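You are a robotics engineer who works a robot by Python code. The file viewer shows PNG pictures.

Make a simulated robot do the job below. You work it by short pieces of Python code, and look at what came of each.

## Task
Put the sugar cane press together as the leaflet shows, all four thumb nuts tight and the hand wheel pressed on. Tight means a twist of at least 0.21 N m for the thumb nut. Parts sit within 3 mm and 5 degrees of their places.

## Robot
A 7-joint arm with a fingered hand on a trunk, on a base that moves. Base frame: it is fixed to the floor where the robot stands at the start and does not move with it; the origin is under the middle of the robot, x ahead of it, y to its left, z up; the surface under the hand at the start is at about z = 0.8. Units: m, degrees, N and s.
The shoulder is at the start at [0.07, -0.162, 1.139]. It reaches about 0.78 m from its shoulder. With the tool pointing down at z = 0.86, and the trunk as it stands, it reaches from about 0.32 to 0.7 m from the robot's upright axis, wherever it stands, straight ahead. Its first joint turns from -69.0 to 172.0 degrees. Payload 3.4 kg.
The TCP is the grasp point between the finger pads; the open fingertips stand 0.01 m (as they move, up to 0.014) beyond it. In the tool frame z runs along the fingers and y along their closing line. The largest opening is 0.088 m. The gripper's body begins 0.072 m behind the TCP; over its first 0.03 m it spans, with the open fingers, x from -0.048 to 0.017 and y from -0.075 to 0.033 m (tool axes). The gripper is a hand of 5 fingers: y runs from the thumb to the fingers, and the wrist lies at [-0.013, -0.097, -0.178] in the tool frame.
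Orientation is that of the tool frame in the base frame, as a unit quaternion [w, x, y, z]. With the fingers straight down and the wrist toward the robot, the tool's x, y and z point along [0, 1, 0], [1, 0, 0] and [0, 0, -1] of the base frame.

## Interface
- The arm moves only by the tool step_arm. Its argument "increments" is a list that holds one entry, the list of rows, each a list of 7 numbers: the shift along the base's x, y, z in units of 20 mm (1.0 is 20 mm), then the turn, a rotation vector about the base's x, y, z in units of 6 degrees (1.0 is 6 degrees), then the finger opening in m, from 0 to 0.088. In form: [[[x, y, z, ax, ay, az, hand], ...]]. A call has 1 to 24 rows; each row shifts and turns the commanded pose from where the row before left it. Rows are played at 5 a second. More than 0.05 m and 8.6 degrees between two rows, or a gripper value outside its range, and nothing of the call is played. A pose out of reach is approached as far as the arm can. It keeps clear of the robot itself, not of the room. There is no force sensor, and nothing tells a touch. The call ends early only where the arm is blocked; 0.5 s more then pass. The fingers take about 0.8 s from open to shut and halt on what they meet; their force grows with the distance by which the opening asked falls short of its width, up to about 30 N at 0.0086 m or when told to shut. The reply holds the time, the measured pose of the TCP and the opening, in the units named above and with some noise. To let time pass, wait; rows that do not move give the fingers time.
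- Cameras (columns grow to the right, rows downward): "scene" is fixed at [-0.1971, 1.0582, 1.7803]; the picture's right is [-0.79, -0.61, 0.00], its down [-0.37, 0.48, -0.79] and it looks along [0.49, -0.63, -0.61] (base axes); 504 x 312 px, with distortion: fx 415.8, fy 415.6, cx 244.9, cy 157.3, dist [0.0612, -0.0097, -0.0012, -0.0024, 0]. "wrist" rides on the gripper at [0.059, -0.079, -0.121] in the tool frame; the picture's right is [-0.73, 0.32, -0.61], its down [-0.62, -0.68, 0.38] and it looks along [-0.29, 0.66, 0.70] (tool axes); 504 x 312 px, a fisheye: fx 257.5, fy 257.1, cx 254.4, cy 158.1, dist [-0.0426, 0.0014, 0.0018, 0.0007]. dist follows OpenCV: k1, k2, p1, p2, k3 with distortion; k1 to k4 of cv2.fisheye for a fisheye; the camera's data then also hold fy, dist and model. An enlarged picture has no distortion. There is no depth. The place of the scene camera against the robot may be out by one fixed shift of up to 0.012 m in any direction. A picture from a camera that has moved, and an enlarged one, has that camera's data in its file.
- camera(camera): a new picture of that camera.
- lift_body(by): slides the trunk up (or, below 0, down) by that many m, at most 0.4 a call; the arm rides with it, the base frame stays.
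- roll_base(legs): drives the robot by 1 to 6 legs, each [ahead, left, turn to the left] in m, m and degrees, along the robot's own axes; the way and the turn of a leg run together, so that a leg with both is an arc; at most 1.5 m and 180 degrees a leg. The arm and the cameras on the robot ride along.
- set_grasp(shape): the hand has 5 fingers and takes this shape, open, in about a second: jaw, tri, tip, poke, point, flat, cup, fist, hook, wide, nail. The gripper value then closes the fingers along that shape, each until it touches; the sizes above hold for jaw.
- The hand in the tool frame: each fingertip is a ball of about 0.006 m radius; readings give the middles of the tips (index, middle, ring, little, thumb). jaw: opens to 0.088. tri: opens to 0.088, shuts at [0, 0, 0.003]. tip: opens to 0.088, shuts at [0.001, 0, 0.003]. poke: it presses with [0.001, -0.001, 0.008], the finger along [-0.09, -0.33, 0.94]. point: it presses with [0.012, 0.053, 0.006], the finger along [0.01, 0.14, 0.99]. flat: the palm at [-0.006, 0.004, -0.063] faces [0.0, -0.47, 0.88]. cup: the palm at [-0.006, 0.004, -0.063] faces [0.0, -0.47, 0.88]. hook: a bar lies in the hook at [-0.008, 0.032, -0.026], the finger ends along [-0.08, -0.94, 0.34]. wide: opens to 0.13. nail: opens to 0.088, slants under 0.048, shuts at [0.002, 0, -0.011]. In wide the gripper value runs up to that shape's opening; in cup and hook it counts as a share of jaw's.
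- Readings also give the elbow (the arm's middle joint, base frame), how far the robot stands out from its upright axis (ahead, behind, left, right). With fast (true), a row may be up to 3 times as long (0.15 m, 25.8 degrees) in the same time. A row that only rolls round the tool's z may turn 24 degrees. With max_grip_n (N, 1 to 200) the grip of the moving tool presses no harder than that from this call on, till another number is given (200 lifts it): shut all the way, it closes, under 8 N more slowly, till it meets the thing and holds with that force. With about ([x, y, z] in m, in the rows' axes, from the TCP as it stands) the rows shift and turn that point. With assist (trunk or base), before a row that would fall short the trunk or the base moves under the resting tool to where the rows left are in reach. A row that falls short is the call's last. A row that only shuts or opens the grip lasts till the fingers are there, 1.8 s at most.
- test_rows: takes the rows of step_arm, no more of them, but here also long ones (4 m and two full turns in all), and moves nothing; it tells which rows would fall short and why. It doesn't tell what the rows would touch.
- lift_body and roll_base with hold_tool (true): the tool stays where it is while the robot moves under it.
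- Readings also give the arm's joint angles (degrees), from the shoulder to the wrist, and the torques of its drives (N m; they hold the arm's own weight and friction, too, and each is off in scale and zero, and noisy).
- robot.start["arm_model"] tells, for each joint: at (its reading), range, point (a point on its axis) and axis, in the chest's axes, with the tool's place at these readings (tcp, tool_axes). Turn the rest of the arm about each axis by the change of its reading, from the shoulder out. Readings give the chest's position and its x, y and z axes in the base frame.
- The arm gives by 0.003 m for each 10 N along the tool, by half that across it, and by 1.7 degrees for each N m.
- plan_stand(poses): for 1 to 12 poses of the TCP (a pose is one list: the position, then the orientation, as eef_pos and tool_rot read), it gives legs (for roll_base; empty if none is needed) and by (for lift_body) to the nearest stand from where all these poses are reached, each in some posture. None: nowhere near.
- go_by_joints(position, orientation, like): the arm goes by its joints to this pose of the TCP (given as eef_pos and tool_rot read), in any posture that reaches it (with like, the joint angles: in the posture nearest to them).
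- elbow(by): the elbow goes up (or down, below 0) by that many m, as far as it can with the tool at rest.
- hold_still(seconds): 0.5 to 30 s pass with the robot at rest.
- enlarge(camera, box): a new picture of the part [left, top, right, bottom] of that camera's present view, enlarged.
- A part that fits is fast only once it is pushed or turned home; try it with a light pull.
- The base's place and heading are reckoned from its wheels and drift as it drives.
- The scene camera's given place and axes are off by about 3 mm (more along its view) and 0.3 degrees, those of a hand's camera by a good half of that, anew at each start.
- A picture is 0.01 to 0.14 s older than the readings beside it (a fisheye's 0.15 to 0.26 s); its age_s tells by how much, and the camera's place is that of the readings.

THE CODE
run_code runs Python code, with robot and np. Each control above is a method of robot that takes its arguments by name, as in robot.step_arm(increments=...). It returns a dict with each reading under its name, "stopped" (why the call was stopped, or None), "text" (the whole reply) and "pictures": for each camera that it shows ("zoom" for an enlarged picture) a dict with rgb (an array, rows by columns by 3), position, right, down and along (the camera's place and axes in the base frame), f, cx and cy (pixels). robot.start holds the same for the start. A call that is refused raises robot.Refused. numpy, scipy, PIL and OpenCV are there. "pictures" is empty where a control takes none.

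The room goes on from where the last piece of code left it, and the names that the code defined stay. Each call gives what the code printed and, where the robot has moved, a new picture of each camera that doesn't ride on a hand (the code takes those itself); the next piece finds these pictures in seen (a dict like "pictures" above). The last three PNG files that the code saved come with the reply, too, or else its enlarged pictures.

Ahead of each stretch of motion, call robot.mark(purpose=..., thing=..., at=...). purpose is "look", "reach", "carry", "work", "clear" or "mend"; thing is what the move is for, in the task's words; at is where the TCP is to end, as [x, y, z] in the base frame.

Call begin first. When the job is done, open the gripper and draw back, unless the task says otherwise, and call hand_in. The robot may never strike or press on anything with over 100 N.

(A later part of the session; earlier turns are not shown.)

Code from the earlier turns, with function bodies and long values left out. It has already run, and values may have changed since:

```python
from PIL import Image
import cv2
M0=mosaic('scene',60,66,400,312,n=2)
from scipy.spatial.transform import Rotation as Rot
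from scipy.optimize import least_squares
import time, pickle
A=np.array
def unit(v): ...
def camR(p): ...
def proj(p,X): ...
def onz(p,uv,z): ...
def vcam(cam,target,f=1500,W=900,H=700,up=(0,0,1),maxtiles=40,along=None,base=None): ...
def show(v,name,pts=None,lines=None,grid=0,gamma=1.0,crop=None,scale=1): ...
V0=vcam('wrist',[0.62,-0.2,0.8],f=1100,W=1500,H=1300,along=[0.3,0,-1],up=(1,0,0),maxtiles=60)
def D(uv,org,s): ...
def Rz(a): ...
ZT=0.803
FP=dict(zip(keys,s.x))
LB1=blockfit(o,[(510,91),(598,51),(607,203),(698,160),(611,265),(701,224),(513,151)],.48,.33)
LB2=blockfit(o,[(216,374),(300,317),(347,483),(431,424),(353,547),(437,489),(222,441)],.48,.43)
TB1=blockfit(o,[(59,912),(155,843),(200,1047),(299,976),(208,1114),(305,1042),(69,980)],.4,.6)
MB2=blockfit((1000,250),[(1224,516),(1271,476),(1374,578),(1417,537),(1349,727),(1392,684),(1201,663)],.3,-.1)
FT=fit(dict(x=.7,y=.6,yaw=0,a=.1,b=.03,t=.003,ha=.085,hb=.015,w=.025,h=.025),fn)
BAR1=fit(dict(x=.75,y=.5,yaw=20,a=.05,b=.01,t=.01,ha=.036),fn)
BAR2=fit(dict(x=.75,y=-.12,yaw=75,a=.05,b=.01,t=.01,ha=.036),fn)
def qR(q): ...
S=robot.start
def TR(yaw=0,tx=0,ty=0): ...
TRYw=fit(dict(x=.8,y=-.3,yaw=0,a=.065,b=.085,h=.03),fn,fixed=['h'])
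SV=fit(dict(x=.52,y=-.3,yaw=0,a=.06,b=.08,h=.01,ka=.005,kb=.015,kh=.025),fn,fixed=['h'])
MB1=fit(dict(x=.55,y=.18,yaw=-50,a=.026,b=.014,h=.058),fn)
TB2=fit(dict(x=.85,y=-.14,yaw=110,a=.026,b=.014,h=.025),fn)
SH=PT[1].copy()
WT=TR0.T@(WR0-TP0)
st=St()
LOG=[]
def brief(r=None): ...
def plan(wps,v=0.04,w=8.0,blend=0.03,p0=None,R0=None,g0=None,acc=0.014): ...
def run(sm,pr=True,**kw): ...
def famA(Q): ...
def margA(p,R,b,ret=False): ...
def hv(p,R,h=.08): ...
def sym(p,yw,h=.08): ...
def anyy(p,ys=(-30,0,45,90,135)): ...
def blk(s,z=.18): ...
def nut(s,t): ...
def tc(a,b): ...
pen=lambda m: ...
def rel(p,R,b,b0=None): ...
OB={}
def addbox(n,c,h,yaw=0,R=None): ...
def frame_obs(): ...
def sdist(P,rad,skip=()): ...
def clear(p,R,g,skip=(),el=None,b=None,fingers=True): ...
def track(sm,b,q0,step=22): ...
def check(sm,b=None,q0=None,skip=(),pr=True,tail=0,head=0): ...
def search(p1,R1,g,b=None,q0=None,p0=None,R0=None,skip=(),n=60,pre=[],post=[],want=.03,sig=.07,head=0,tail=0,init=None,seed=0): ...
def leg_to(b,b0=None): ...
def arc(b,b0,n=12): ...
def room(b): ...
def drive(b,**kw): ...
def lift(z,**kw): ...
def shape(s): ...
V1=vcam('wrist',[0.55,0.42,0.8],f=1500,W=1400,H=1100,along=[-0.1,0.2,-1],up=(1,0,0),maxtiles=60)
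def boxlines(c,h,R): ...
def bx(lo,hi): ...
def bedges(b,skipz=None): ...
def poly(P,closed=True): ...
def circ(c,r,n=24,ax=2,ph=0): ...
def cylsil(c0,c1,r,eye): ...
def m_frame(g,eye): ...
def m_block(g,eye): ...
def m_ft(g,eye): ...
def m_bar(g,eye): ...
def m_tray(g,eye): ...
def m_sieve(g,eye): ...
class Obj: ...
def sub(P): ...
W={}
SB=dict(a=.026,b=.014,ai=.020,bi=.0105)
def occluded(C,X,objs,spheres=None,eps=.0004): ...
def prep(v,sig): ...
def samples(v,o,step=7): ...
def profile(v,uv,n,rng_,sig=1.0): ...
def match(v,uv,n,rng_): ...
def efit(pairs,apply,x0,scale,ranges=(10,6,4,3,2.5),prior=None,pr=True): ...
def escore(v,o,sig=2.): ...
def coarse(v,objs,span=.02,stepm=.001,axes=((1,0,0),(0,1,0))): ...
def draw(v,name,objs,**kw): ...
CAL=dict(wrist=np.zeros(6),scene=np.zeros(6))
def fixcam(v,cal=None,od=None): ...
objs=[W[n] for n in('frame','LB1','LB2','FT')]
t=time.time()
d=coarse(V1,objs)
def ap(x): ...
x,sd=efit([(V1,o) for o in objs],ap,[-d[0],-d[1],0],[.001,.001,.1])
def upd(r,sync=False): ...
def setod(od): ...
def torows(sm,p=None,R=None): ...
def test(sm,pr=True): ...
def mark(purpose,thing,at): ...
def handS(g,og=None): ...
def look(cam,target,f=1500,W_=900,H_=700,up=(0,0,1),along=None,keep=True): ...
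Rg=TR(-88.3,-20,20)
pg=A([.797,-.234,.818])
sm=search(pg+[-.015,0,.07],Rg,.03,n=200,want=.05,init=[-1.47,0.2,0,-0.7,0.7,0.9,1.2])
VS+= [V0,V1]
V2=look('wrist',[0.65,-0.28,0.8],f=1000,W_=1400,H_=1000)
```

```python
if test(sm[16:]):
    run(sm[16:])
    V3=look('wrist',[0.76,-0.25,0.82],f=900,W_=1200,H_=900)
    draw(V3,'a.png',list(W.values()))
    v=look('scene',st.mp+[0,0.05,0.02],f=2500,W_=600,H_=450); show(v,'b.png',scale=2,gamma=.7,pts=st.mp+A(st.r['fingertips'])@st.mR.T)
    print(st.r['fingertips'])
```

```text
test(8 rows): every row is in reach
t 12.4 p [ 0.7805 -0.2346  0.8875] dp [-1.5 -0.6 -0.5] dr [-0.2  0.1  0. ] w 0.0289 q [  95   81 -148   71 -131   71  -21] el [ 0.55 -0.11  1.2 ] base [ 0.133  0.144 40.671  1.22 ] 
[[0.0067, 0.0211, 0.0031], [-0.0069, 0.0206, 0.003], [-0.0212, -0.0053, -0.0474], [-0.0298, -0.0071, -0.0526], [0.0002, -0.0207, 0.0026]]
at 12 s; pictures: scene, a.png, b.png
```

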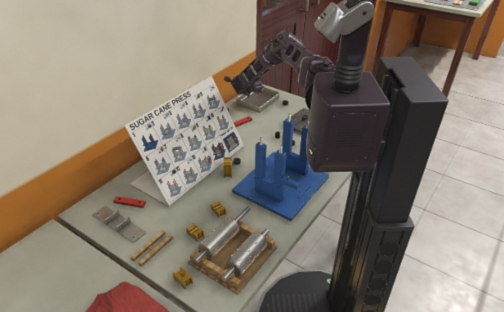

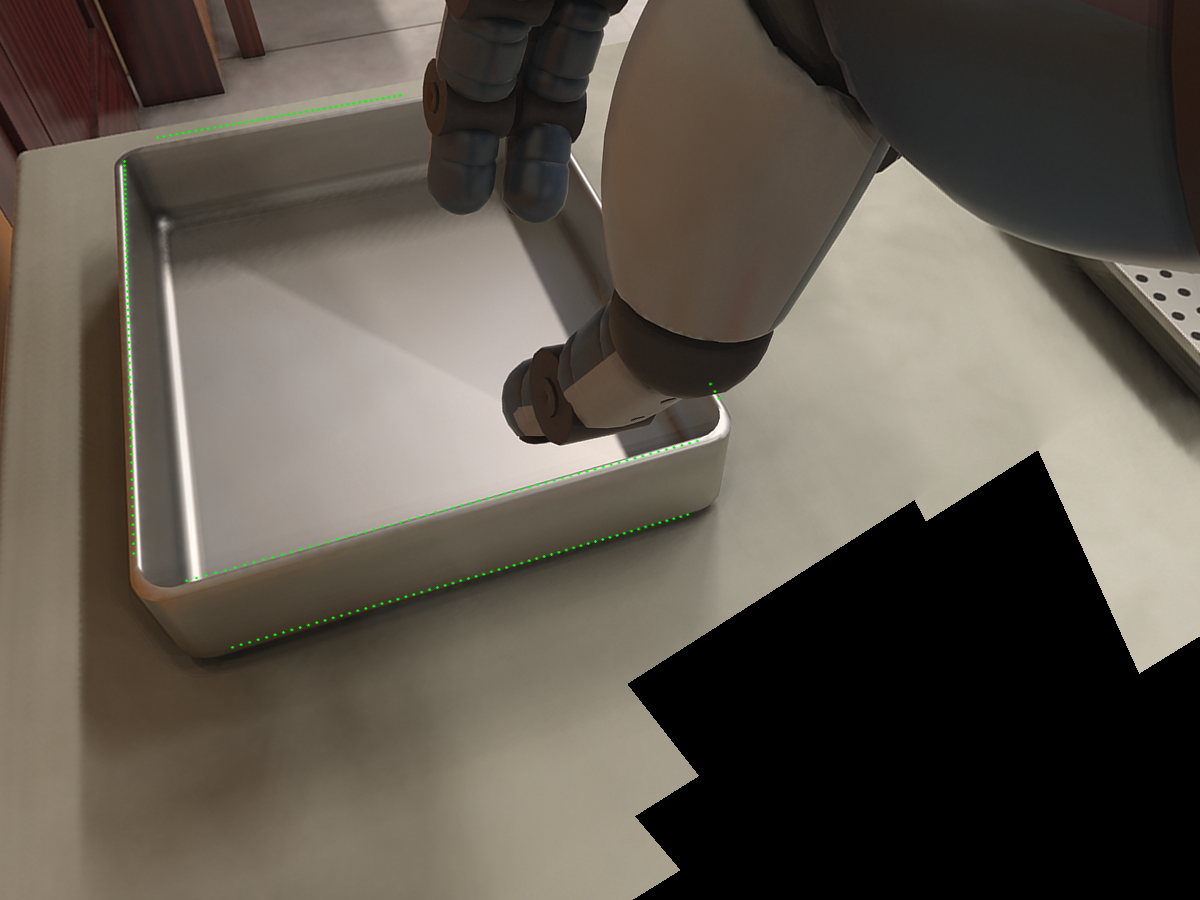

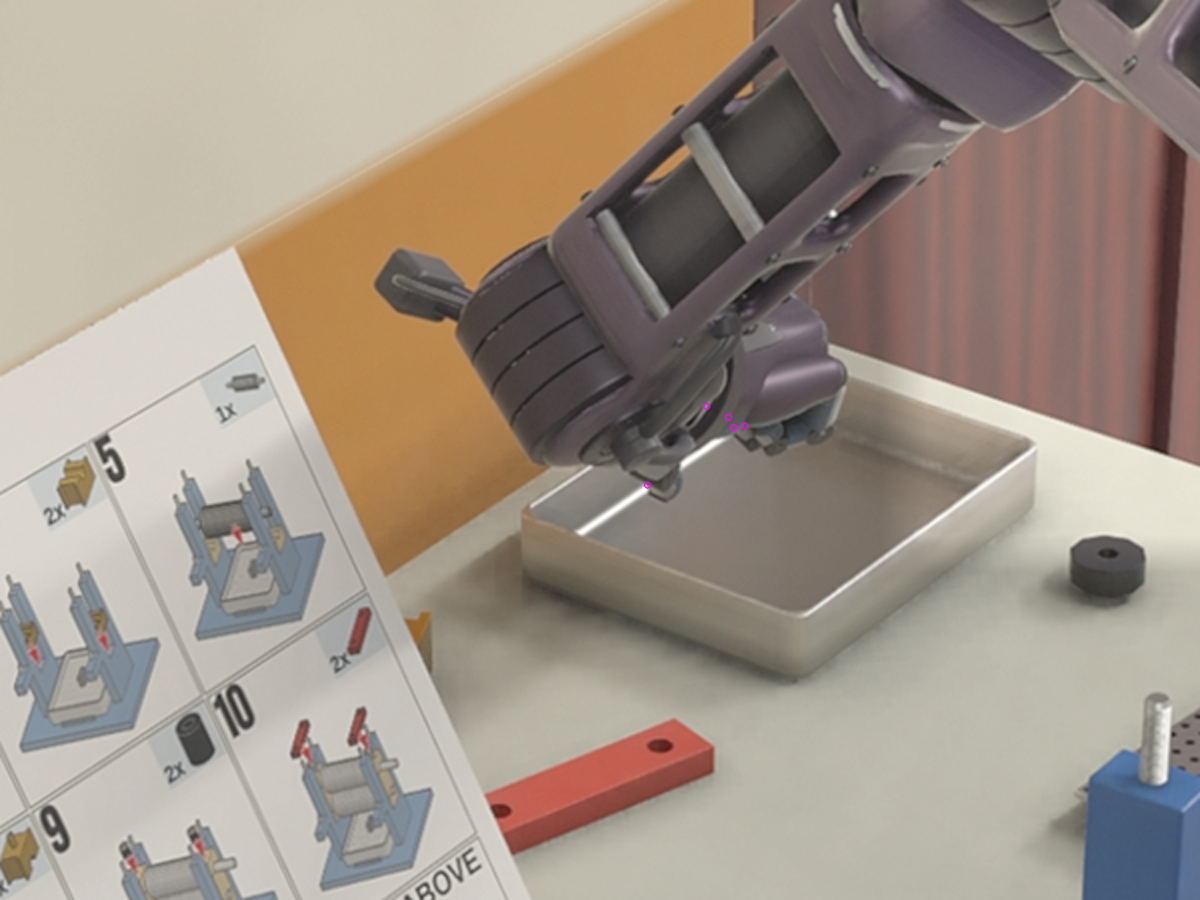

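```python
V0['r']=LOG[0]; V1['r']=[l for l in LOG if abs(l['time_s']-5.1)<.01][0]
for v in (V0,V1,V2,V3):
    r=v['r']; R=qR(r['tool_rot']); C,_,R0=v['given']; print((C-A(r['eef_pos']))@R*1000,Rot.from_matrix(R.T@R0.T).as_rotvec(degrees=True))
Sx=handS(.088)[:36]; st.shape='jaw'; Sx=handS(.088)[:36]; st.shape='tri'; V0['hand']=np.c_[A(S['eef_pos'])+Sx[:,:3]@qR(S['tool_rot']).T,Sx[:,3]+.003]
def m_nut(g,eye):
    E=circ([0,0,g.h],g.r,10)+circ([0,0,g.h],g.hr,12)+circ([0,0,g.h0],g.r,10)
    B=[bx([-.0105,-.0105,g.h0],[.0105,.0105,g.h]),bx([-.014,-.004,g.h0],[.014,.004,g.h]),bx([-.004,-.0138,g.h0],[.004,.0138,g.h])]
    E=E[:22]+[e for e in E[22:] if (e[0]+e[1])[:2]@eye[:2]>0.25*np.linalg.norm(eye[:2])*2*g.r]
    return E,B
def m_buf(g,eye):
    E=circ([0,0,g.h],g.r,20)+circ([0,0,g.h],g.hr,12)+cylsil([0,0,0],[0,0,g.h],g.r,eye)+[e for e in circ([0,0,0],g.r,20) if (e[0]+e[1])[:2]@eye[:2]>0.1*np.linalg.norm(eye[:2])*2*g.r]
    return E,[bx([-.007,-.007,0],[.007,.007,g.h])]
NS=dict(r=.0155,hr=.0042,h=.0155,h0=.004); BS=dict(r=.01,hr=.0045,h=.021)
for n,uv in dict(nutA=(1135,505),nutB=(544,934),nutC=(582,1179),nutD=(10,705)).items():
    p=onz(V0,uv,ZT+.0155); W[n]=Obj(m_nut,NS,[p[0],p[1],ZT],0)
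    best=[]
    for yw in range(0,36,3):
        W[n].R=Rz(yw); idx,ts,uv_,nn=samples(V0,W[n],4); s_,g_=profile(V0,uv_,nn,1); best.append((g_.max(1).mean(),yw))
    W[n].R=Rz(max(best)[1]); print(n,W[n])
p=onz(V0,(580,750),ZT+.021); W['buf1']=Obj(m_buf,BS,[p[0],p[1],ZT]); p=onz(M0,(1565,245),ZT+.021); W['buf2']=Obj(m_buf,BS,[p[0],p[1],ZT]); print(W['buf1'],W['buf2'])
draw(V0,'a.png',list(W.values()),crop=[400,100,1400,1300],step=5)
show(V3,'b.png',pts=st.mp+A(st.r['fingertips'])@st.mR.T,crop=[380,50,700,480],scale=2,gamma=.6)
```

```text
[  58.5717  -80.2283 -121.4309] [-39.2026  45.4453 136.0835]
[  58.844   -79.9015 -121.0301] [-39.1538  45.8544 136.0518]
[  57.6843  -78.1132 -120.9986] [-39.4246  45.4829 136.1876]
[  57.8396  -78.0489 -122.5115] [-39.1652  45.6729 136.1561]
nutA p=[ 0.6807 -0.3687  0.803 ] ypr=[21.  0.  0.]
nutB p=[ 0.4879 -0.1228  0.803 ] ypr=[24.  0.  0.]
nutC p=[ 0.3964 -0.1429  0.803 ] ypr=[9. 0. 0.]
nutD p=[0.5849 0.1044 0.803 ] ypr=[18.  0.  0.]
p=[ 0.5626 -0.1335  0.803 ] ypr=[0. 0. 0.] p=[ 0.5225 -0.4202  0.803 ] ypr=[0. 0. 0.]
at 12 s; pictures: a.png, b.png
```

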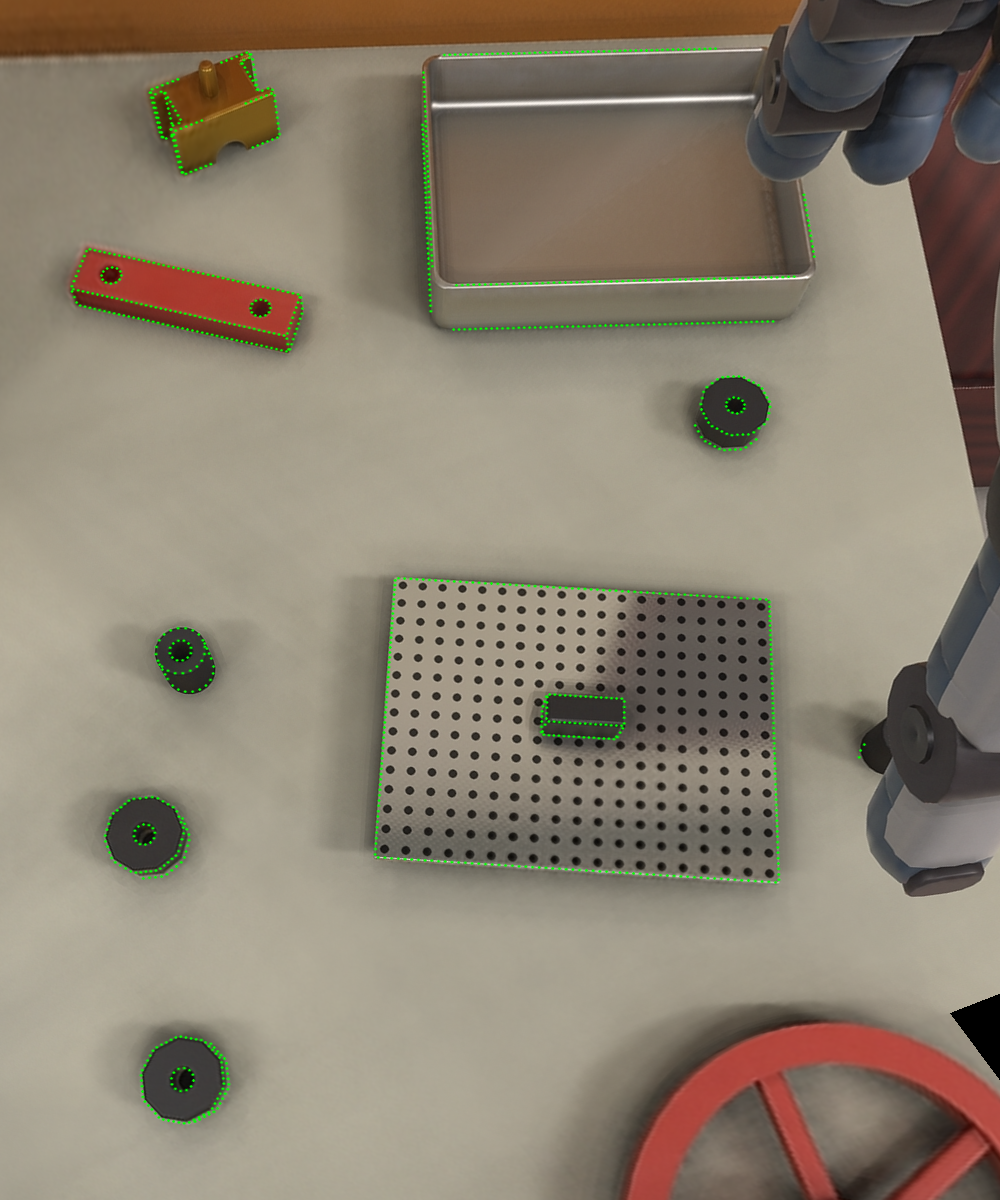

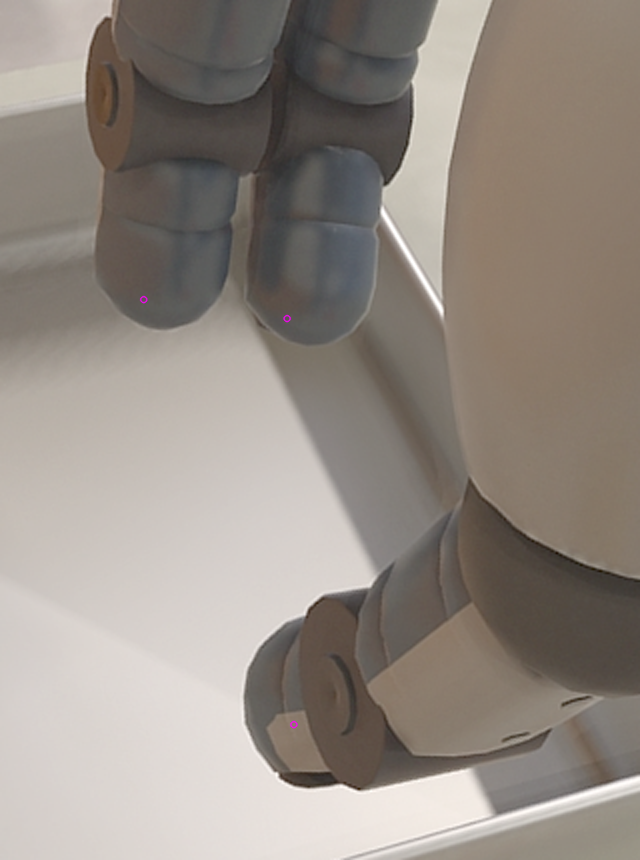

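```python
class Par:
    def __init__(s,name,get,set_,sig,step,aff,mean=None): s.name=name; s.get=get; s.set=set_; s.sig=sig; s.step=step; s.aff=aff; s.mean=get() if mean is None else mean
def P_arr(name,arr,i,sig,step,aff,after=None,mean=None):
    def set_(x):
        arr[i]=x
        if after: after()
    return Par(name,lambda:float(arr[i]),set_,sig,step,aff,mean)
def P_pose(n,dofs='xyw',sig=.01,sigr=3):
    o=W[n] if isinstance(n,str) else n; n=n if isinstance(n,str) else 'o'; out=[]; aff=lambda v,q:q is o; rv=np.zeros(3); R0=o.R.copy(); piv=getattr(o,'piv',np.zeros(3)); c=o.p+R0@piv
    def after(): o.R=Rot.from_rotvec(rv,degrees=True).as_matrix()@R0; o.p=c-o.R@piv
    for d in dofs:
        out.append(P_arr(n+'.'+d,c,'xyz'.index(d),sig,1e-5,aff,after) if d in'xyz' else P_arr(n+'.'+d,rv,'rpw'.index(d),sigr,1e-2,aff,after))
    return out
def P_shape(names,keys,sig=.002):
    os_=[W[n] for n in names]; out=[]
    for k in keys:
        def set_(x,k=k):
            for o in os_: o.s[k]=x
        out.append(Par(names[0]+':'+k,lambda k=k:os_[0].s[k],set_,sig,1e-5,lambda v,q:any(q is o for o in os_)))
    return out
def P_cal(cam,views,sp,sr):
    vs=[v for v in views if v.get('cam','scene')==cam]
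    return [P_arr(cam+str(i),CAL[cam],i,sp if i<3 else np.radians(sr),1e-5,lambda v,q:v.get('cam','scene')==cam,lambda:[fixcam(v) for v in vs],0.) for i in range(6)]
def P_od(views,sig=.02):
    od=views[0]['od']
    for v in views: v['od']=od
    return [P_arr('od'+str(i),od,i,sig if i<2 else 2,1e-5 if i<2 else 1e-3,lambda v,q:any(v is w for w in views),lambda:[fixcam(v) for v in views]) for i in range(3)]
def ba(pairs,pars,ranges=(10,6,4,3,2.5),extra=None,pr=1,sigpx=3.,step=7):
    for rg_ in ranges:
        dat=[]
        for v,o in pairs:
            idx,ts,uv,n=samples(v,o,step)
            if len(idx)<4: continue
            d,w=match(v,uv,n,rg_); k=w>0
            if k.sum()>3: dat.append((v,o,idx[k],ts[k],uv[k]+n[k]*d[k,None],n[k],w[k]))
        def r1(D_):
            v,o,idx,ts,tg,n,w=D_; E,_=o.geo(v['position'])
            if len(E)<=idx.max(): idx=np.minimum(idx,len(E)-1)
            return ((proj(v,E[idx,0]*(1-ts)+E[idx,1]*ts)-tg)*n).sum(1)
        off=np.r_[0,np.cumsum([len(d[2]) for d in dat])]; r=np.concatenate([r1(d) for d in dat]); w0=np.concatenate([d[6] for d in dat])
        e0=extra() if extra else np.zeros(0); J=np.zeros((len(r),len(pars))); Je=np.zeros((len(e0),len(pars))); x=A([p.get() for p in pars])
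        for j,p in enumerate(pars):
            p.set(x[j]+p.step)
            for i,d in enumerate(dat):
                if p.aff(d[0],d[1]): J[off[i]:off[i+1],j]=(r1(d)-r[off[i]:off[i+1]])/p.step
            if extra: Je[:,j]=(extra()-e0)/p.step
            p.set(x[j])
        sg=A([p.sig for p in pars]); mu=A([p.mean for p in pars]); J=J*sg; Je=Je*sg; J[np.abs(J).max(1)>2e4]=0; y=np.zeros(len(pars)); c=max(rg_/4,.8)
        for it in range(8):
            rr=r+J@y; w=w0/(1+(rr/c)**2)/sigpx**2; H=J.T@(J*w[:,None])+np.eye(len(y))+Je.T@Je
            y=np.linalg.solve(H,-J.T@(w*r)-(x-mu)/sg-Je.T@e0)
        for j,p in enumerate(pars): p.set(x[j]+y[j]*sg[j])
    sd=np.sqrt(np.diag(np.linalg.inv(H)))*sg; rr=r+J@y
    if pr: print('ba n',len(r),'median |r| %.2f px'%np.median(np.abs(rr)),'inl %.2f'%np.mean(np.abs(rr)<1.5))
    if pr>1: print(', '.join('%s %.2f±%.2f'%(p.name,p.get()*k,s*k) for p,s in zip(pars,sd) for k in[1000 if p.step<1e-4 else 1]))
    return dat,rr,off
def m_nut(g,eye):
    B=[bx([-.0105,-.0105,g.h0],[.0105,.0105,g.h]),bx([-.0125,-.007,g.h0],[.0125,.007,g.h]),bx([-.004,-.0138,g.h0],[.004,.0138,g.h])]
    lo=[e if (e[0]+e[1])[:2]@eye[:2]>2*g.r*g.r*.91+.0003 else [e[0],e[0]] for e in circ([0,0,g.h0],g.r,10)]
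    return circ([0,0,g.h],g.r,10)+circ([0,0,g.h],g.hr,12)+lo,B
def m_buf(g,eye):
    lo=[e if (e[0]+e[1])[:2]@eye[:2]>2*g.r*g.r+.0002 else [e[0],e[0]] for e in circ([0,0,0],g.r,20)]
    return circ([0,0,g.h],g.r,20)+circ([0,0,g.h],g.hr,12)+cylsil([0,0,0],[0,0,g.h],g.r,eye)+lo,[bx([-.007,-.007,0],[.007,.007,g.h])]
NUTS=['nutA','nutB','nutC','nutD']; BLK=['LB1','LB2','TB1','TB2','MB1','MB2']
for n in NUTS: W[n].fn=m_nut
for n in('buf1','buf2'): W[n].fn=m_buf
zt=A([ZT]); ONT=list(W)
def setzt():
    global ZT
    ZT=float(zt[0])
    for n in ONT: W[n].p[2]=ZT
def P_pose(n,dofs='xyw',sig=.01,sigr=3):
    o=W[n] if isinstance(n,str) else n; n=n if isinstance(n,str) else 'o'; out=[]; aff=lambda v,q:q is o; rv=np.zeros(3); R0=o.R.copy()
    def after(): o.R=Rot.from_rotvec(rv,degrees=True).as_matrix()@R0
    for d in dofs: out.append(P_arr(n+'.'+d,o.p,'xyz'.index(d),sig,1e-5,aff) if d in'xyz' else P_arr(n+'.'+d,rv,'rpw'.index(d),sigr,1e-2,aff,after))
    return out
def allpars(views):
    ps=P_cal('wrist',views,.0017,.17)+P_cal('scene',views,.006,.3)+[P_arr('ZT',zt,0,.01,1e-5,lambda v,q:True,setzt)]
    for n in ONT: ps+=P_pose(n,'xy' if 'buf' in n else 'xyw')
    ps+=P_shape(['frame'],['bu','bv','bt','sv','pw','ui','uo','sill','top','su','au','aw','az','at','pu','sr','pr'])+P_shape(BLK,['a','b','ai','bi'])+P_shape(['LB1','LB2'],['h'])+P_shape(['MB1','MB2'],['h'])+P_shape(['TB1','TB2'],['h'])
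    ps+=P_shape(['tray'],['a','b','h'])+P_shape(['sieve'],['a','b','h','ka','kb','kh'])+P_shape(['BAR1','BAR2'],['a','b','t','ha','hr'])+P_shape(['FT'],['a','b','t','ha','hb','w','h','wt','hr'])+P_shape(['nutA'],['r','hr','h','h0'])+P_shape(['buf1'],['r','hr','h'])
    return ps
views=[M0,V0,V1,V2,V3]; t=time.time()
pars=allpars(views)+P_od([V1,V2,V3])
dat,rr,off=ba([(v,W[n]) for v in views for n in W],pars,ranges=(14,10,8,6,4,3,3),pr=2); print(time.time()-t)
for k,v in enumerate(views): 
    e=np.concatenate([rr[off[i]:off[i+1]] for i,d in enumerate(dat) if d[0] is v]); print(k,len(e),np.median(np.abs(e)).round(2),np.mean(np.abs(e)<1.5).round(2))
draw(V3,'a.png',list(W.values()),crop=[0,50,1200,700]); draw(V2,'b.png',list(W.values()),crop=[0,250,1400,1000])
```

```text
ba n 4301 median |r| 0.33 px inl 0.93
wrist0 -0.95±0.61, wrist1 1.88±0.58, wrist2 -1.77±0.86, wrist3 -0.10±1.14, wrist4 -0.92±1.44, wrist5 2.66±1.26, scene0 -2.11±2.73, scene1 -2.83±1.28, scene2 -2.33±2.32, scene3 -2.00±0.73, scene4 0.55±1.44, scene5 -1.16±1.25, ZT 802.08±0.96, frame.x 382.64±0.90, frame.y 103.03±0.78, frame.w 0.08±0.12, LB1.x 470.33±1.33, LB1.y 342.10±1.07, LB1.w 0.20±0.40, LB2.x 461.88±1.53, LB2.y 461.78±1.19, LB2.w 0.36±0.43, TB1.x 372.44±1.75, TB1.y 604.97±1.38, TB1.w 0.12±0.50, TB2.x 844.76±1.16, TB2.y -131.23±1.07, TB2.w 0.65±0.48, MB1.x 573.70±1.12, MB1.y 171.08±1.00, MB1.w 0.23±0.54, MB2.x 290.20±0.72, MB2.y -119.15±1.11, MB2.w 1.03±1.04, FT.x 684.50±1.86, FT.y 576.96±1.38, FT.w 0.23±0.16, BAR1.x 731.04±1.77, BAR1.y 494.35±1.34, BAR1.w -0.12±0.35, BAR2.x 742.59±0.97, BAR2.y -122.19±0.93, BAR2.w -0.58±0.23, tray.x 796.09±0.78, tray.y -317.52±1.01, tray.w 0.05±0.14, sieve.x 530.89±0.51, sieve.y -292.83±0.67, sieve.w -0.28±0.16, nutA.x 679.12±0.88, nutA.y -368.74±1.01, nutA.w -0.02±2.75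, nutB.x 486.14±0.68, nutB.y -121.28±0.67, nutB.w 0.15±2.31, nutC.x 394.14±0.63, nutC.y -141.40±0.59, nutC.w 0.05±2.57, nutD.x 584.03±1.10, nutD.y 106.77±0.98, nutD.w 0.06±2.76, buf1.x 560.36±0.78, buf1.y -132.53±0.73, buf2.x 523.72±1.05, buf2.y -420.58±1.27, frame:bu 119.55±0.23, frame:bv 134.85±0.25, frame:bt 12.28±0.28, frame:sv 85.37±0.20, frame:pw 9.57±0.12, frame:ui 20.91±0.19, frame:uo 51.60±0.16, frame:sill 78.47±0.56, frame:top 209.52±0.49, frame:su 36.04±0.37, frame:au 107.42±0.50, frame:aw 9.58±0.42, frame:az 116.40±0.52, frame:at 16.22±0.65, frame:pu 69.86±0.67, frame:sr 3.89±0.32, frame:pr 3.91±0.59, LB1:a 25.99±0.14, LB1:b 14.48±0.10, LB1:ai 19.94±0.15, LB1:bi 10.62±0.13, LB1:h 23.92±0.36, MB1:h 57.17±0.60, TB1:h 24.99±0.42, tray:a 66.14±0.19, tray:b 83.17±0.27, tray:h 30.16±0.25, sieve:a 60.01±0.15, sieve:b 78.06±0.18, sieve:h 14.40±0.38, sieve:ka 5.11±0.29, sieve:kb 14.79±0.35, sieve:kh 30.50±0.86, BAR1:a 51.90±0.26, BAR1:b 11.87±0.09, BAR1:t 11.50±0.26, BAR1:ha 36.05±0.27, BAR1:hr 4.90±0.17, FT:a 97.99±0.29, FT:b 26.10±0.14, FT:t 3.65±0.33, FT:ha 85.10±0.41, FT:hb 14.08±0.41, FT:w 25.89±0.13, FT:h 25.19±0.47, FT:wt 1.71±0.13, FT:hr 5.12±0.29, nutA:r 14.91±0.33, nutA:hr 4.30±0.42, nutA:h 14.58±0.95, nutA:h0 3.65±0.90, buf1:r 10.52±0.23, buf1:hr 4.94±0.37, buf1:h 20.64±0.63, od0 -6.08±0.80, od1 3.02±0.95, od2 -1.52±0.06
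15.424004077911377
0 2052 0.34 0.94
1 1025 0.35 0.93
2 746 0.3 0.9
3 270 0.26 0.95
4 208 0.34 0.88
at 12 s; pictures: a.png, b.png
```

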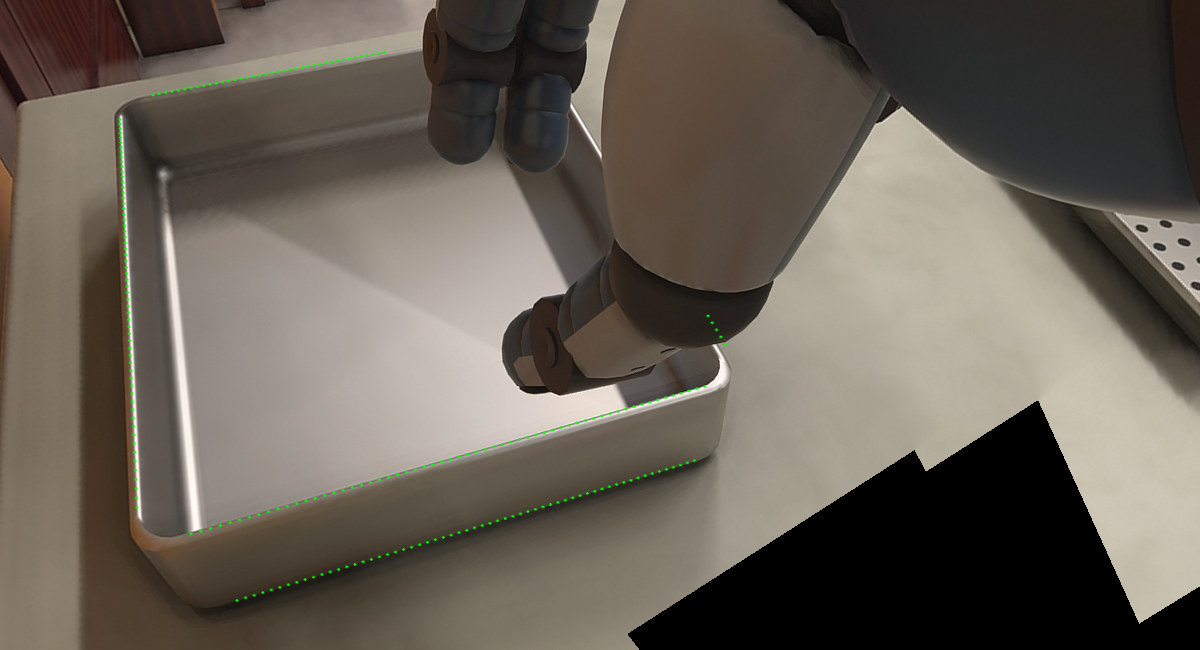

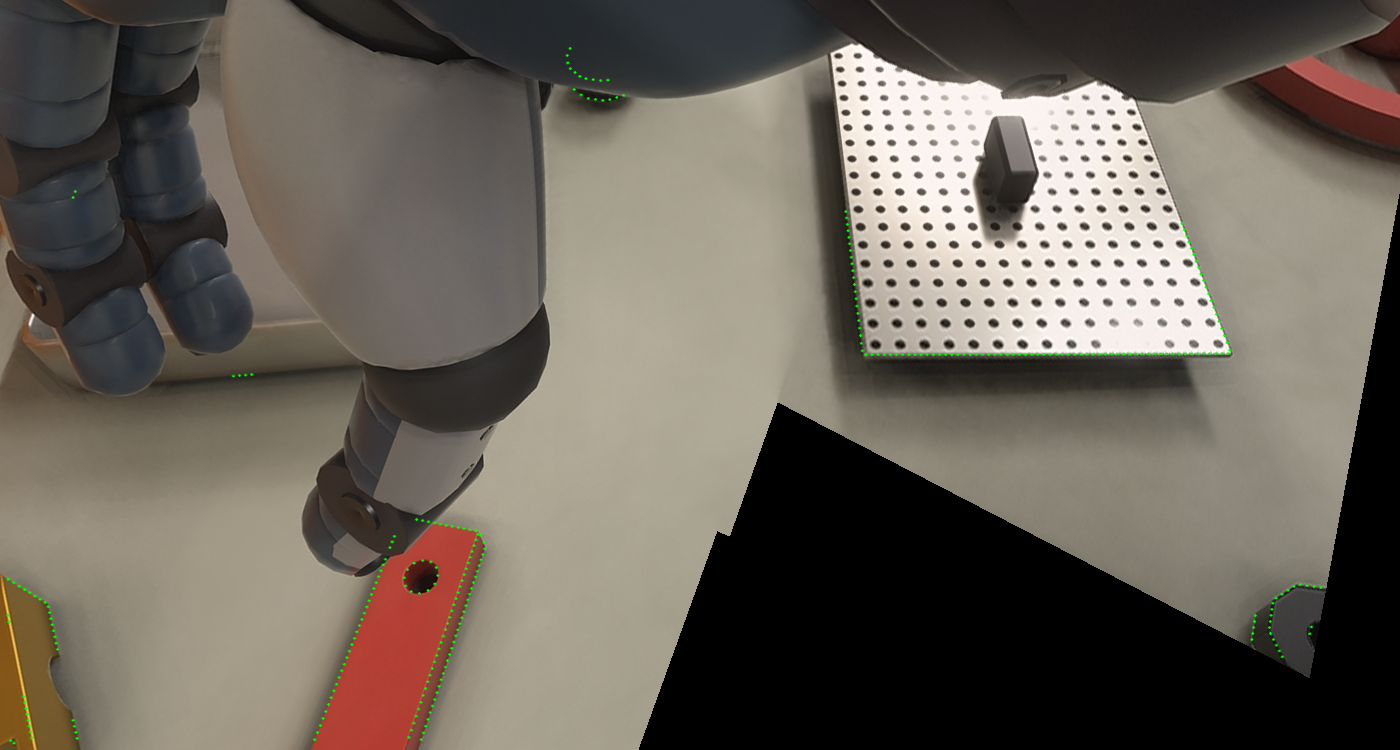

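```python
setod(V3['od'].copy())
MS=[]
for v in (V0,V1,V2,V3):
    r=v['r']; R=qR(r['tool_rot']); C,_,R0=v['given']; MS.append(((C-A(r['eef_pos']))@R,R.T@R0.T))
def exact():
    "noise-free tool pose from the wrist camera's place"
    p=robot.camera(camera='wrist')['pictures']['wrist']; st.pic=p; R=qR(st.r['tool_rot']); Rc=camR(p).T; C=A(p['position'])
    if getattr(st,'tms',None)!=st.r['time_s']: MS.append(((C-A(st.r['eef_pos']))@R,R.T@Rc)); st.tms=st.r['time_s']
    t=np.mean([m[0] for m in MS],0); t=np.clip(t,[.0585,-.0795,-.1215],[.0595,-.0785,-.1205]); Rm=Rot.from_matrix([m[1] for m in MS]).mean().as_matrix()
    R=Rc@Rm.T; P=C-R@t; Z=Rz(st.od[2]); st.mp=Z@P+[st.od[0],st.od[1],0]; st.mR=Z@R
_upd=upd
def upd(r,sync=False):
    _upd(r); exact()
    if sync: st.p=st.mp.copy(); st.R=st.mR.copy()
upd(st.r); brief(); 
# commanded pose was taken from a noisy reading: take the exact one
upd(st.r,sync=True)
def F(u,v,z): return W['frame'].R@A([u,v,z])+W['frame'].p
FP['yaw']=yf=W['frame'].ypr()[0]; frame_obs()
o=W['tray']; ty_=o.ypr()[0]; Rg=TR(ty_-90,-20,20); pg=o.p+o.R@[0,o.s['b']-.001,.015]-Rg@[0,0,.003]; print(pg)
sm=plan([(pg+[-.002,0,.03],Rg,.024),(pg,Rg,.022,.012)]); check(sm,skip=('tray',))
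if test(sm):
    mark('reach','tray',pg); run(sm)
    v=look('wrist',pg,f=900,W_=800,H_=600); draw(v,'a.png',[W['tray']],gamma=.7)
```

```text
t 12.4 p [ 0.7768 -0.2379  0.8885] dp [-2.4 -1.1  0.5] dr [-0.2  0.   0. ] w 0.0289 q [  95   81 -148   71 -131   71  -21] el [ 0.55 -0.11  1.2 ] base [ 0.135  0.149 39.976  1.22 ] 
[ 0.7925 -0.2344  0.8197]
rows 6 margin 17.6 end q [  53   69 -113   49 -128   61  -23] clear [(0.003, 'table', 20, 5), (0.01, 'table', 20, 4), (0.02, 'table', 20, 3)]
test(6 rows): every row is in reach
t 14.0 p [ 0.7924 -0.2329  0.8189] dp [-0.1  1.5 -0.9] dr [-0.2  0.1 -0.3] w 0.0233 q [  64   68 -133   50 -121   58  -19] el [ 0.56 -0.05  1.14] base [ 0.137  0.149 39.976  1.216]
at 14 s; pictures: scene, a.png
```

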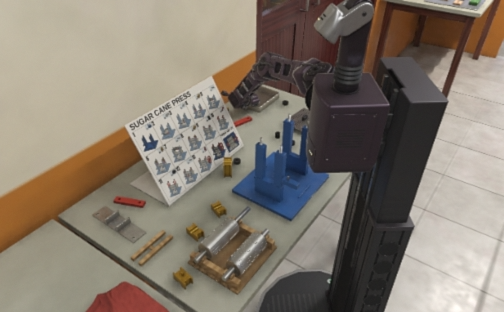

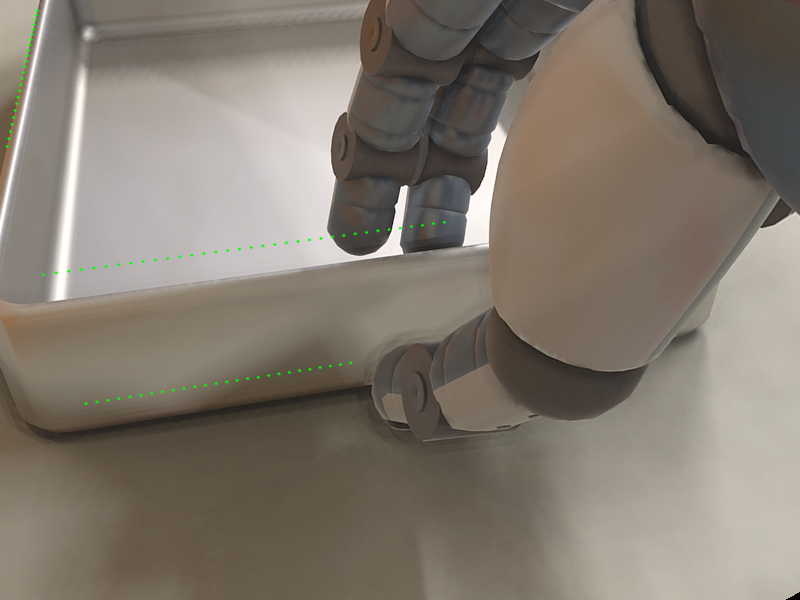

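```python
print(v['raw']['age_s'],v['given'][0])
r=robot.hold_still(seconds=0.5); upd(r); brief()
v2=look('wrist',pg,f=900,W_=800,H_=600); print(v2['raw']['age_s'],v2['given'][0]); draw(v2,'a.png',[W['tray']],gamma=.7)
s=look('scene',pg+[0,-.04,0],f=2500,W_=500,H_=350); s['hand']=None; draw(s,'b.png',[W['tray'],W['BAR2'],W['nutA']],scale=2)
```

```text
0.232 [ 0.8237 -0.0974  0.9204]
t 14.5 p [ 0.7925 -0.233   0.8191] dp [-0.1  1.4 -0.6] dr [-0.2  0.1 -0.3] w 0.0233 q [  64   68 -133   50 -121   58  -19] el [ 0.56 -0.05  1.14] base [ 0.136  0.149 39.976  1.216] 
0.207 [ 0.8237 -0.0974  0.9207]
at 14 s; pictures: scene, a.png, b.png
```

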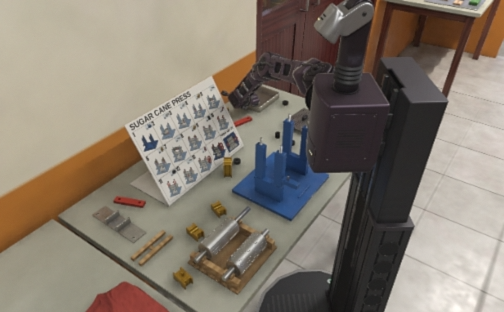

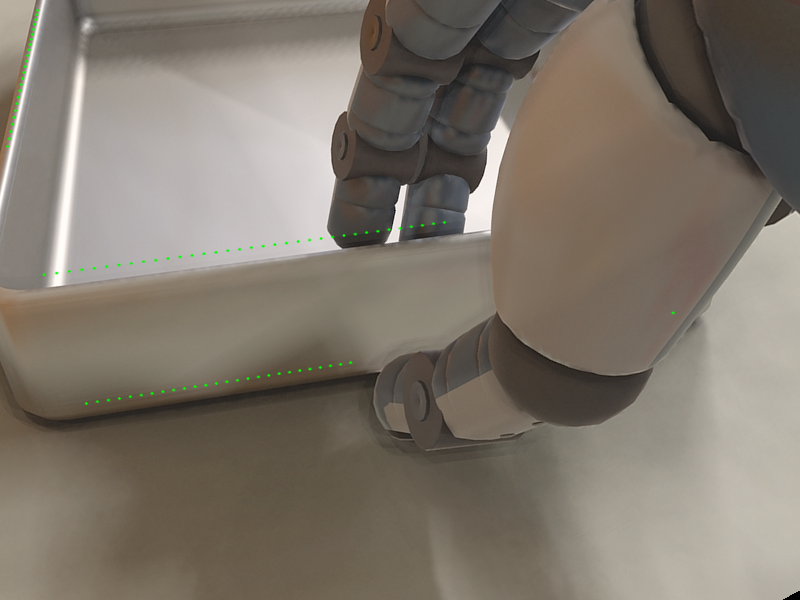

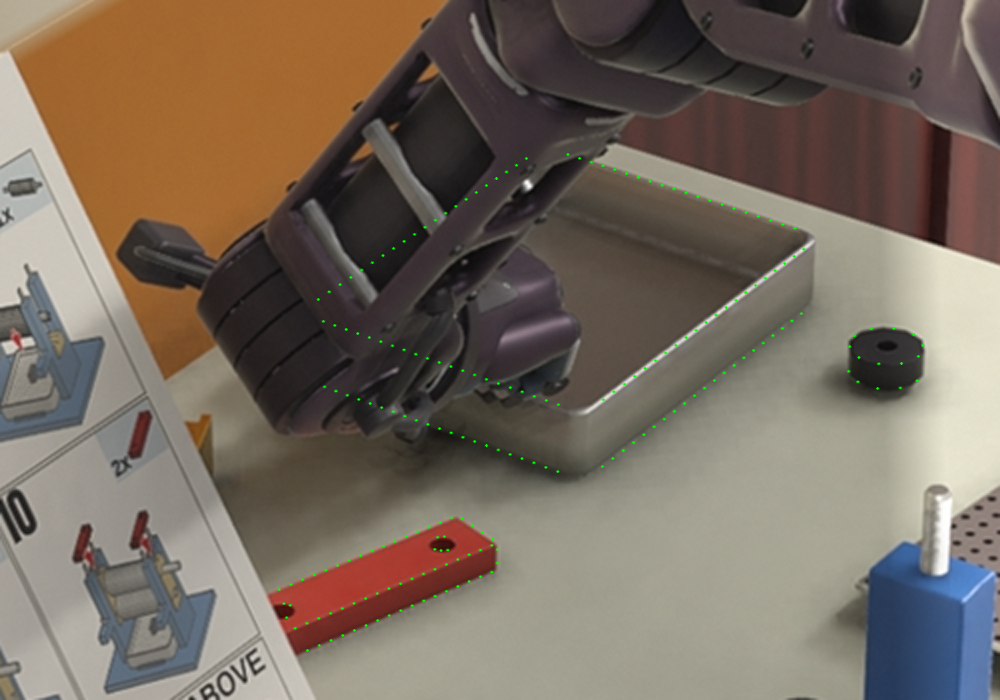

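```python
VS.remove(v); V4=v2
def grip(g,n=None,rows=1,pr=True):
    kw={} if n is None else dict(max_grip_n=n)
    r=robot.step_arm(increments=[[[0,0,0,0,0,0,float(g)]]*rows],**kw); st.g=g; upd(r)
    if pr: brief(); print('tips',A(r['fingertips']).round(4).tolist())
    return r
def settle(sm,n=2): return sm+[sm[-1]]*n
def moveby(d,R=None,g=None,v=.02,n=2,**kw): return run(settle(plan([(st.p+A(d,float),R,g,v)]),n),**kw)
def tq(): return A(st.r['joint torques'])
tq0=tq()
grip(0.0)
mark('carry','tray',F(-.082,0,.03))
moveby([-.005,0,.03],v=.012); print(tq()-tq0,st.r['fingertips'])
v=look('wrist',st.mp+[0,-.05,0],f=700,W_=900,H_=600); show(v,'a.png',gamma=.7)
s=look('scene',pg+[0,-.04,0.02],f=2500,W_=500,H_=350); s['hand']=None; show(s,'b.png',scale=2)
```

```text
Traceback (most recent call last):
  File "code33", line 2, in <module>
    VS.remove(v); V4=v2
    ~~~~~~~~~^^^
ValueError: The truth value of an array with more than one element is ambiguous. Use a.any() or a.all()
at 14 s; pictures: none, as the robot has not moved
```

```python
VS=[w for w in VS if w is not v]; V4=v2
def grip(g,n=None,rows=1,pr=True):
    kw={} if n is None else dict(max_grip_n=n)
    r=robot.step_arm(increments=[[[0,0,0,0,0,0,float(g)]]*rows],**kw); st.g=g; upd(r)
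    if pr: brief(); print('tips',A(r['fingertips']).round(4).tolist())
    return r
def settle(sm,n=2): return sm+[sm[-1]]*n
def moveby(d,R=None,g=None,v=.02,n=2,**kw): return run(settle(plan([(st.p+A(d,float),R,g,v)]),n),**kw)
def tq(): return A(st.r['joint torques'])
tq0=tq()
grip(0.0)
mark('carry','tray',F(-.082,0,.03))
moveby([-.005,0,.03],v=.012); print(tq()-tq0,st.r['fingertips'])
v=look('wrist',st.mp+[0,-.05,0],f=700,W_=900,H_=600); show(v,'a.png',gamma=.7)
s=look('scene',pg+[0,-.04,0.02],f=2500,W_=500,H_=350); s['hand']=None; show(s,'b.png',scale=2)
```

```text
t 16.8 p [ 0.7937 -0.236   0.8201] dp [ 1.1 -1.7  0.3] dr [-0.2 -0.  -0.3] w 0.0 q [  64   68 -133   51 -121   58  -19] el [ 0.56 -0.05  1.14] base [ 0.137  0.149 39.976  1.216] 
tips [[0.0076, 0.0036, 0.004], [-0.008, 0.0046, 0.0016], [-0.0202, -0.0061, -0.0531], [-0.0301, -0.0075, -0.0576], [0.0002, -0.0048, 0.0004]]
t 18.2 p [ 0.7901 -0.2341  0.8511] dp [2.6 0.3 1.4] dr [ 0.1 -0.  -0.2] w 0.0 q [  71   76 -128   61 -129   66  -21] el [ 0.56 -0.08  1.17] base [ 0.137  0.149 39.976  1.216] 
[-1.31 -1.95  0.98 -0.38 -0.28  0.26  0.04] [[0.0076, 0.0036, 0.004], [-0.0077, 0.0054, 0.002], [-0.0208, -0.0044, -0.0544], [-0.0302, -0.0067, -0.0581], [0.0002, -0.0048, 0.0004]]
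at 18 s; pictures: scene, a.png, b.png
```

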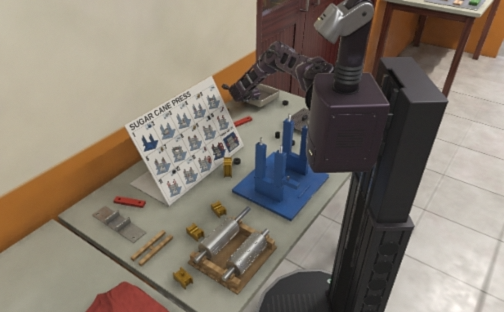

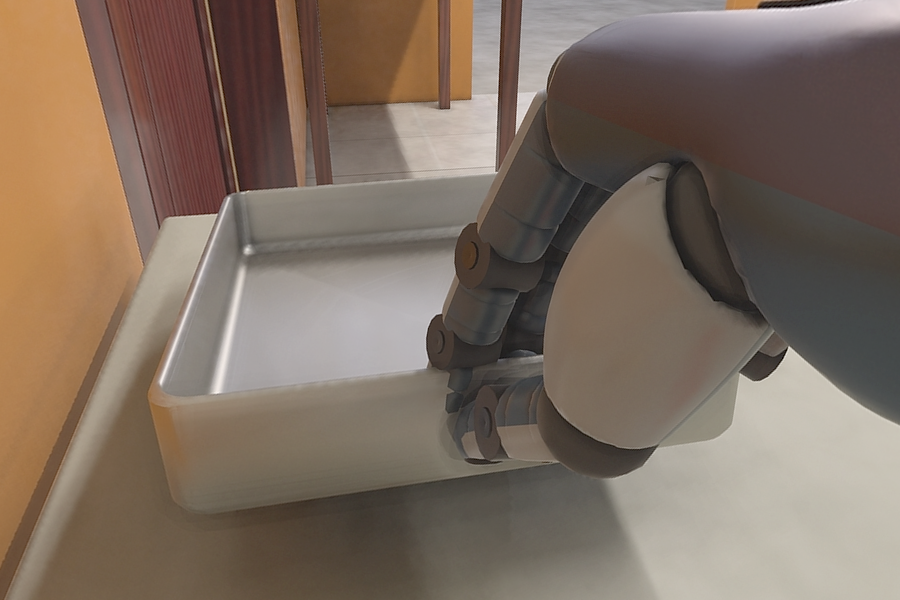

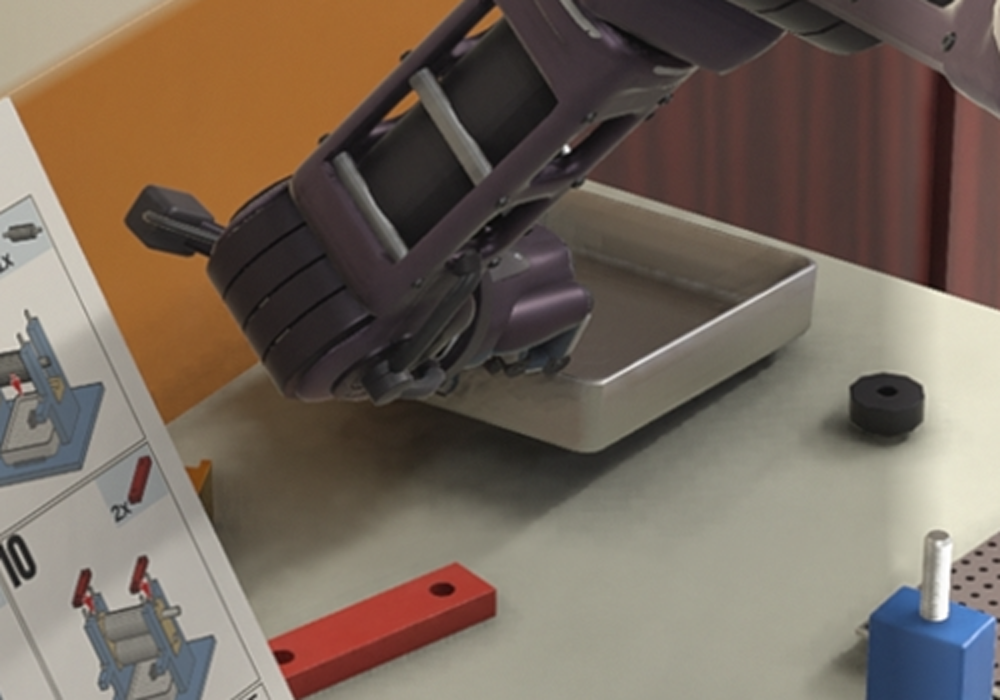

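```python
o=W['tray']; ONT.remove('tray'); T0=(o.p.copy(),o.R.copy())
def fitpts(o,obs,dofs=6,pr=True):
    p0=o.p.copy(); R0=o.R.copy()
    def ap(x): o.p=p0+x[:3]*.01; o.R=Rot.from_rotvec(x[3:]*.1).as_matrix()@R0
    def res(x): ap(x); return np.r_[np.concatenate([proj(v,o.p+o.R@A(X,float))[0]-uv for v,X,uv in obs]),x*.3]
    s=least_squares(res,np.zeros(6)); ap(s.x)
    if pr: print(o,'rms %.1f'%np.sqrt(np.mean(s.fun[:-6]**2)))
a_,b_,h_=.0661-.0025,.0832-.0025,.030
fitpts(o,[(v,(a_,b_,h_),(155,393)),(v,(a_,-b_,h_),(230,193)),(v,(a_,b_,0.001),(185,507)),(s,(-a_,b_,h_),D((594,385),(0,0),2)),(s,(-a_,-b_,h_),D((816,262),(0,0),2)),(s,(-a_,b_,.001),D((587,451),(0,0),2))])
ba([(v,o),(s,o)],P_pose('tray','xyzrpw'),ranges=(8,6,4,3)); print(o)
print([ (o.p+o.R@A([i*a_,j*b_,0]))[2]-ZT for i in(1,-1) for j in(1,-1)])
draw(v,'a.png',[o],gamma=.7)
```

```text
p=[ 0.7991 -0.3172  0.8193] ypr=[3.36 0.33 7.35] rms 2.2
ba n 220 median |r| 0.27 px inl 0.83
p=[ 0.796  -0.3118  0.8223] ypr=[ 3.76 -0.06  7.94]
[np.float64(0.03139606111427706), np.float64(0.00910850679081654), np.float64(0.03125653851562826), np.float64(0.00896898419216774)]
at 18 s; pictures: a.png
```

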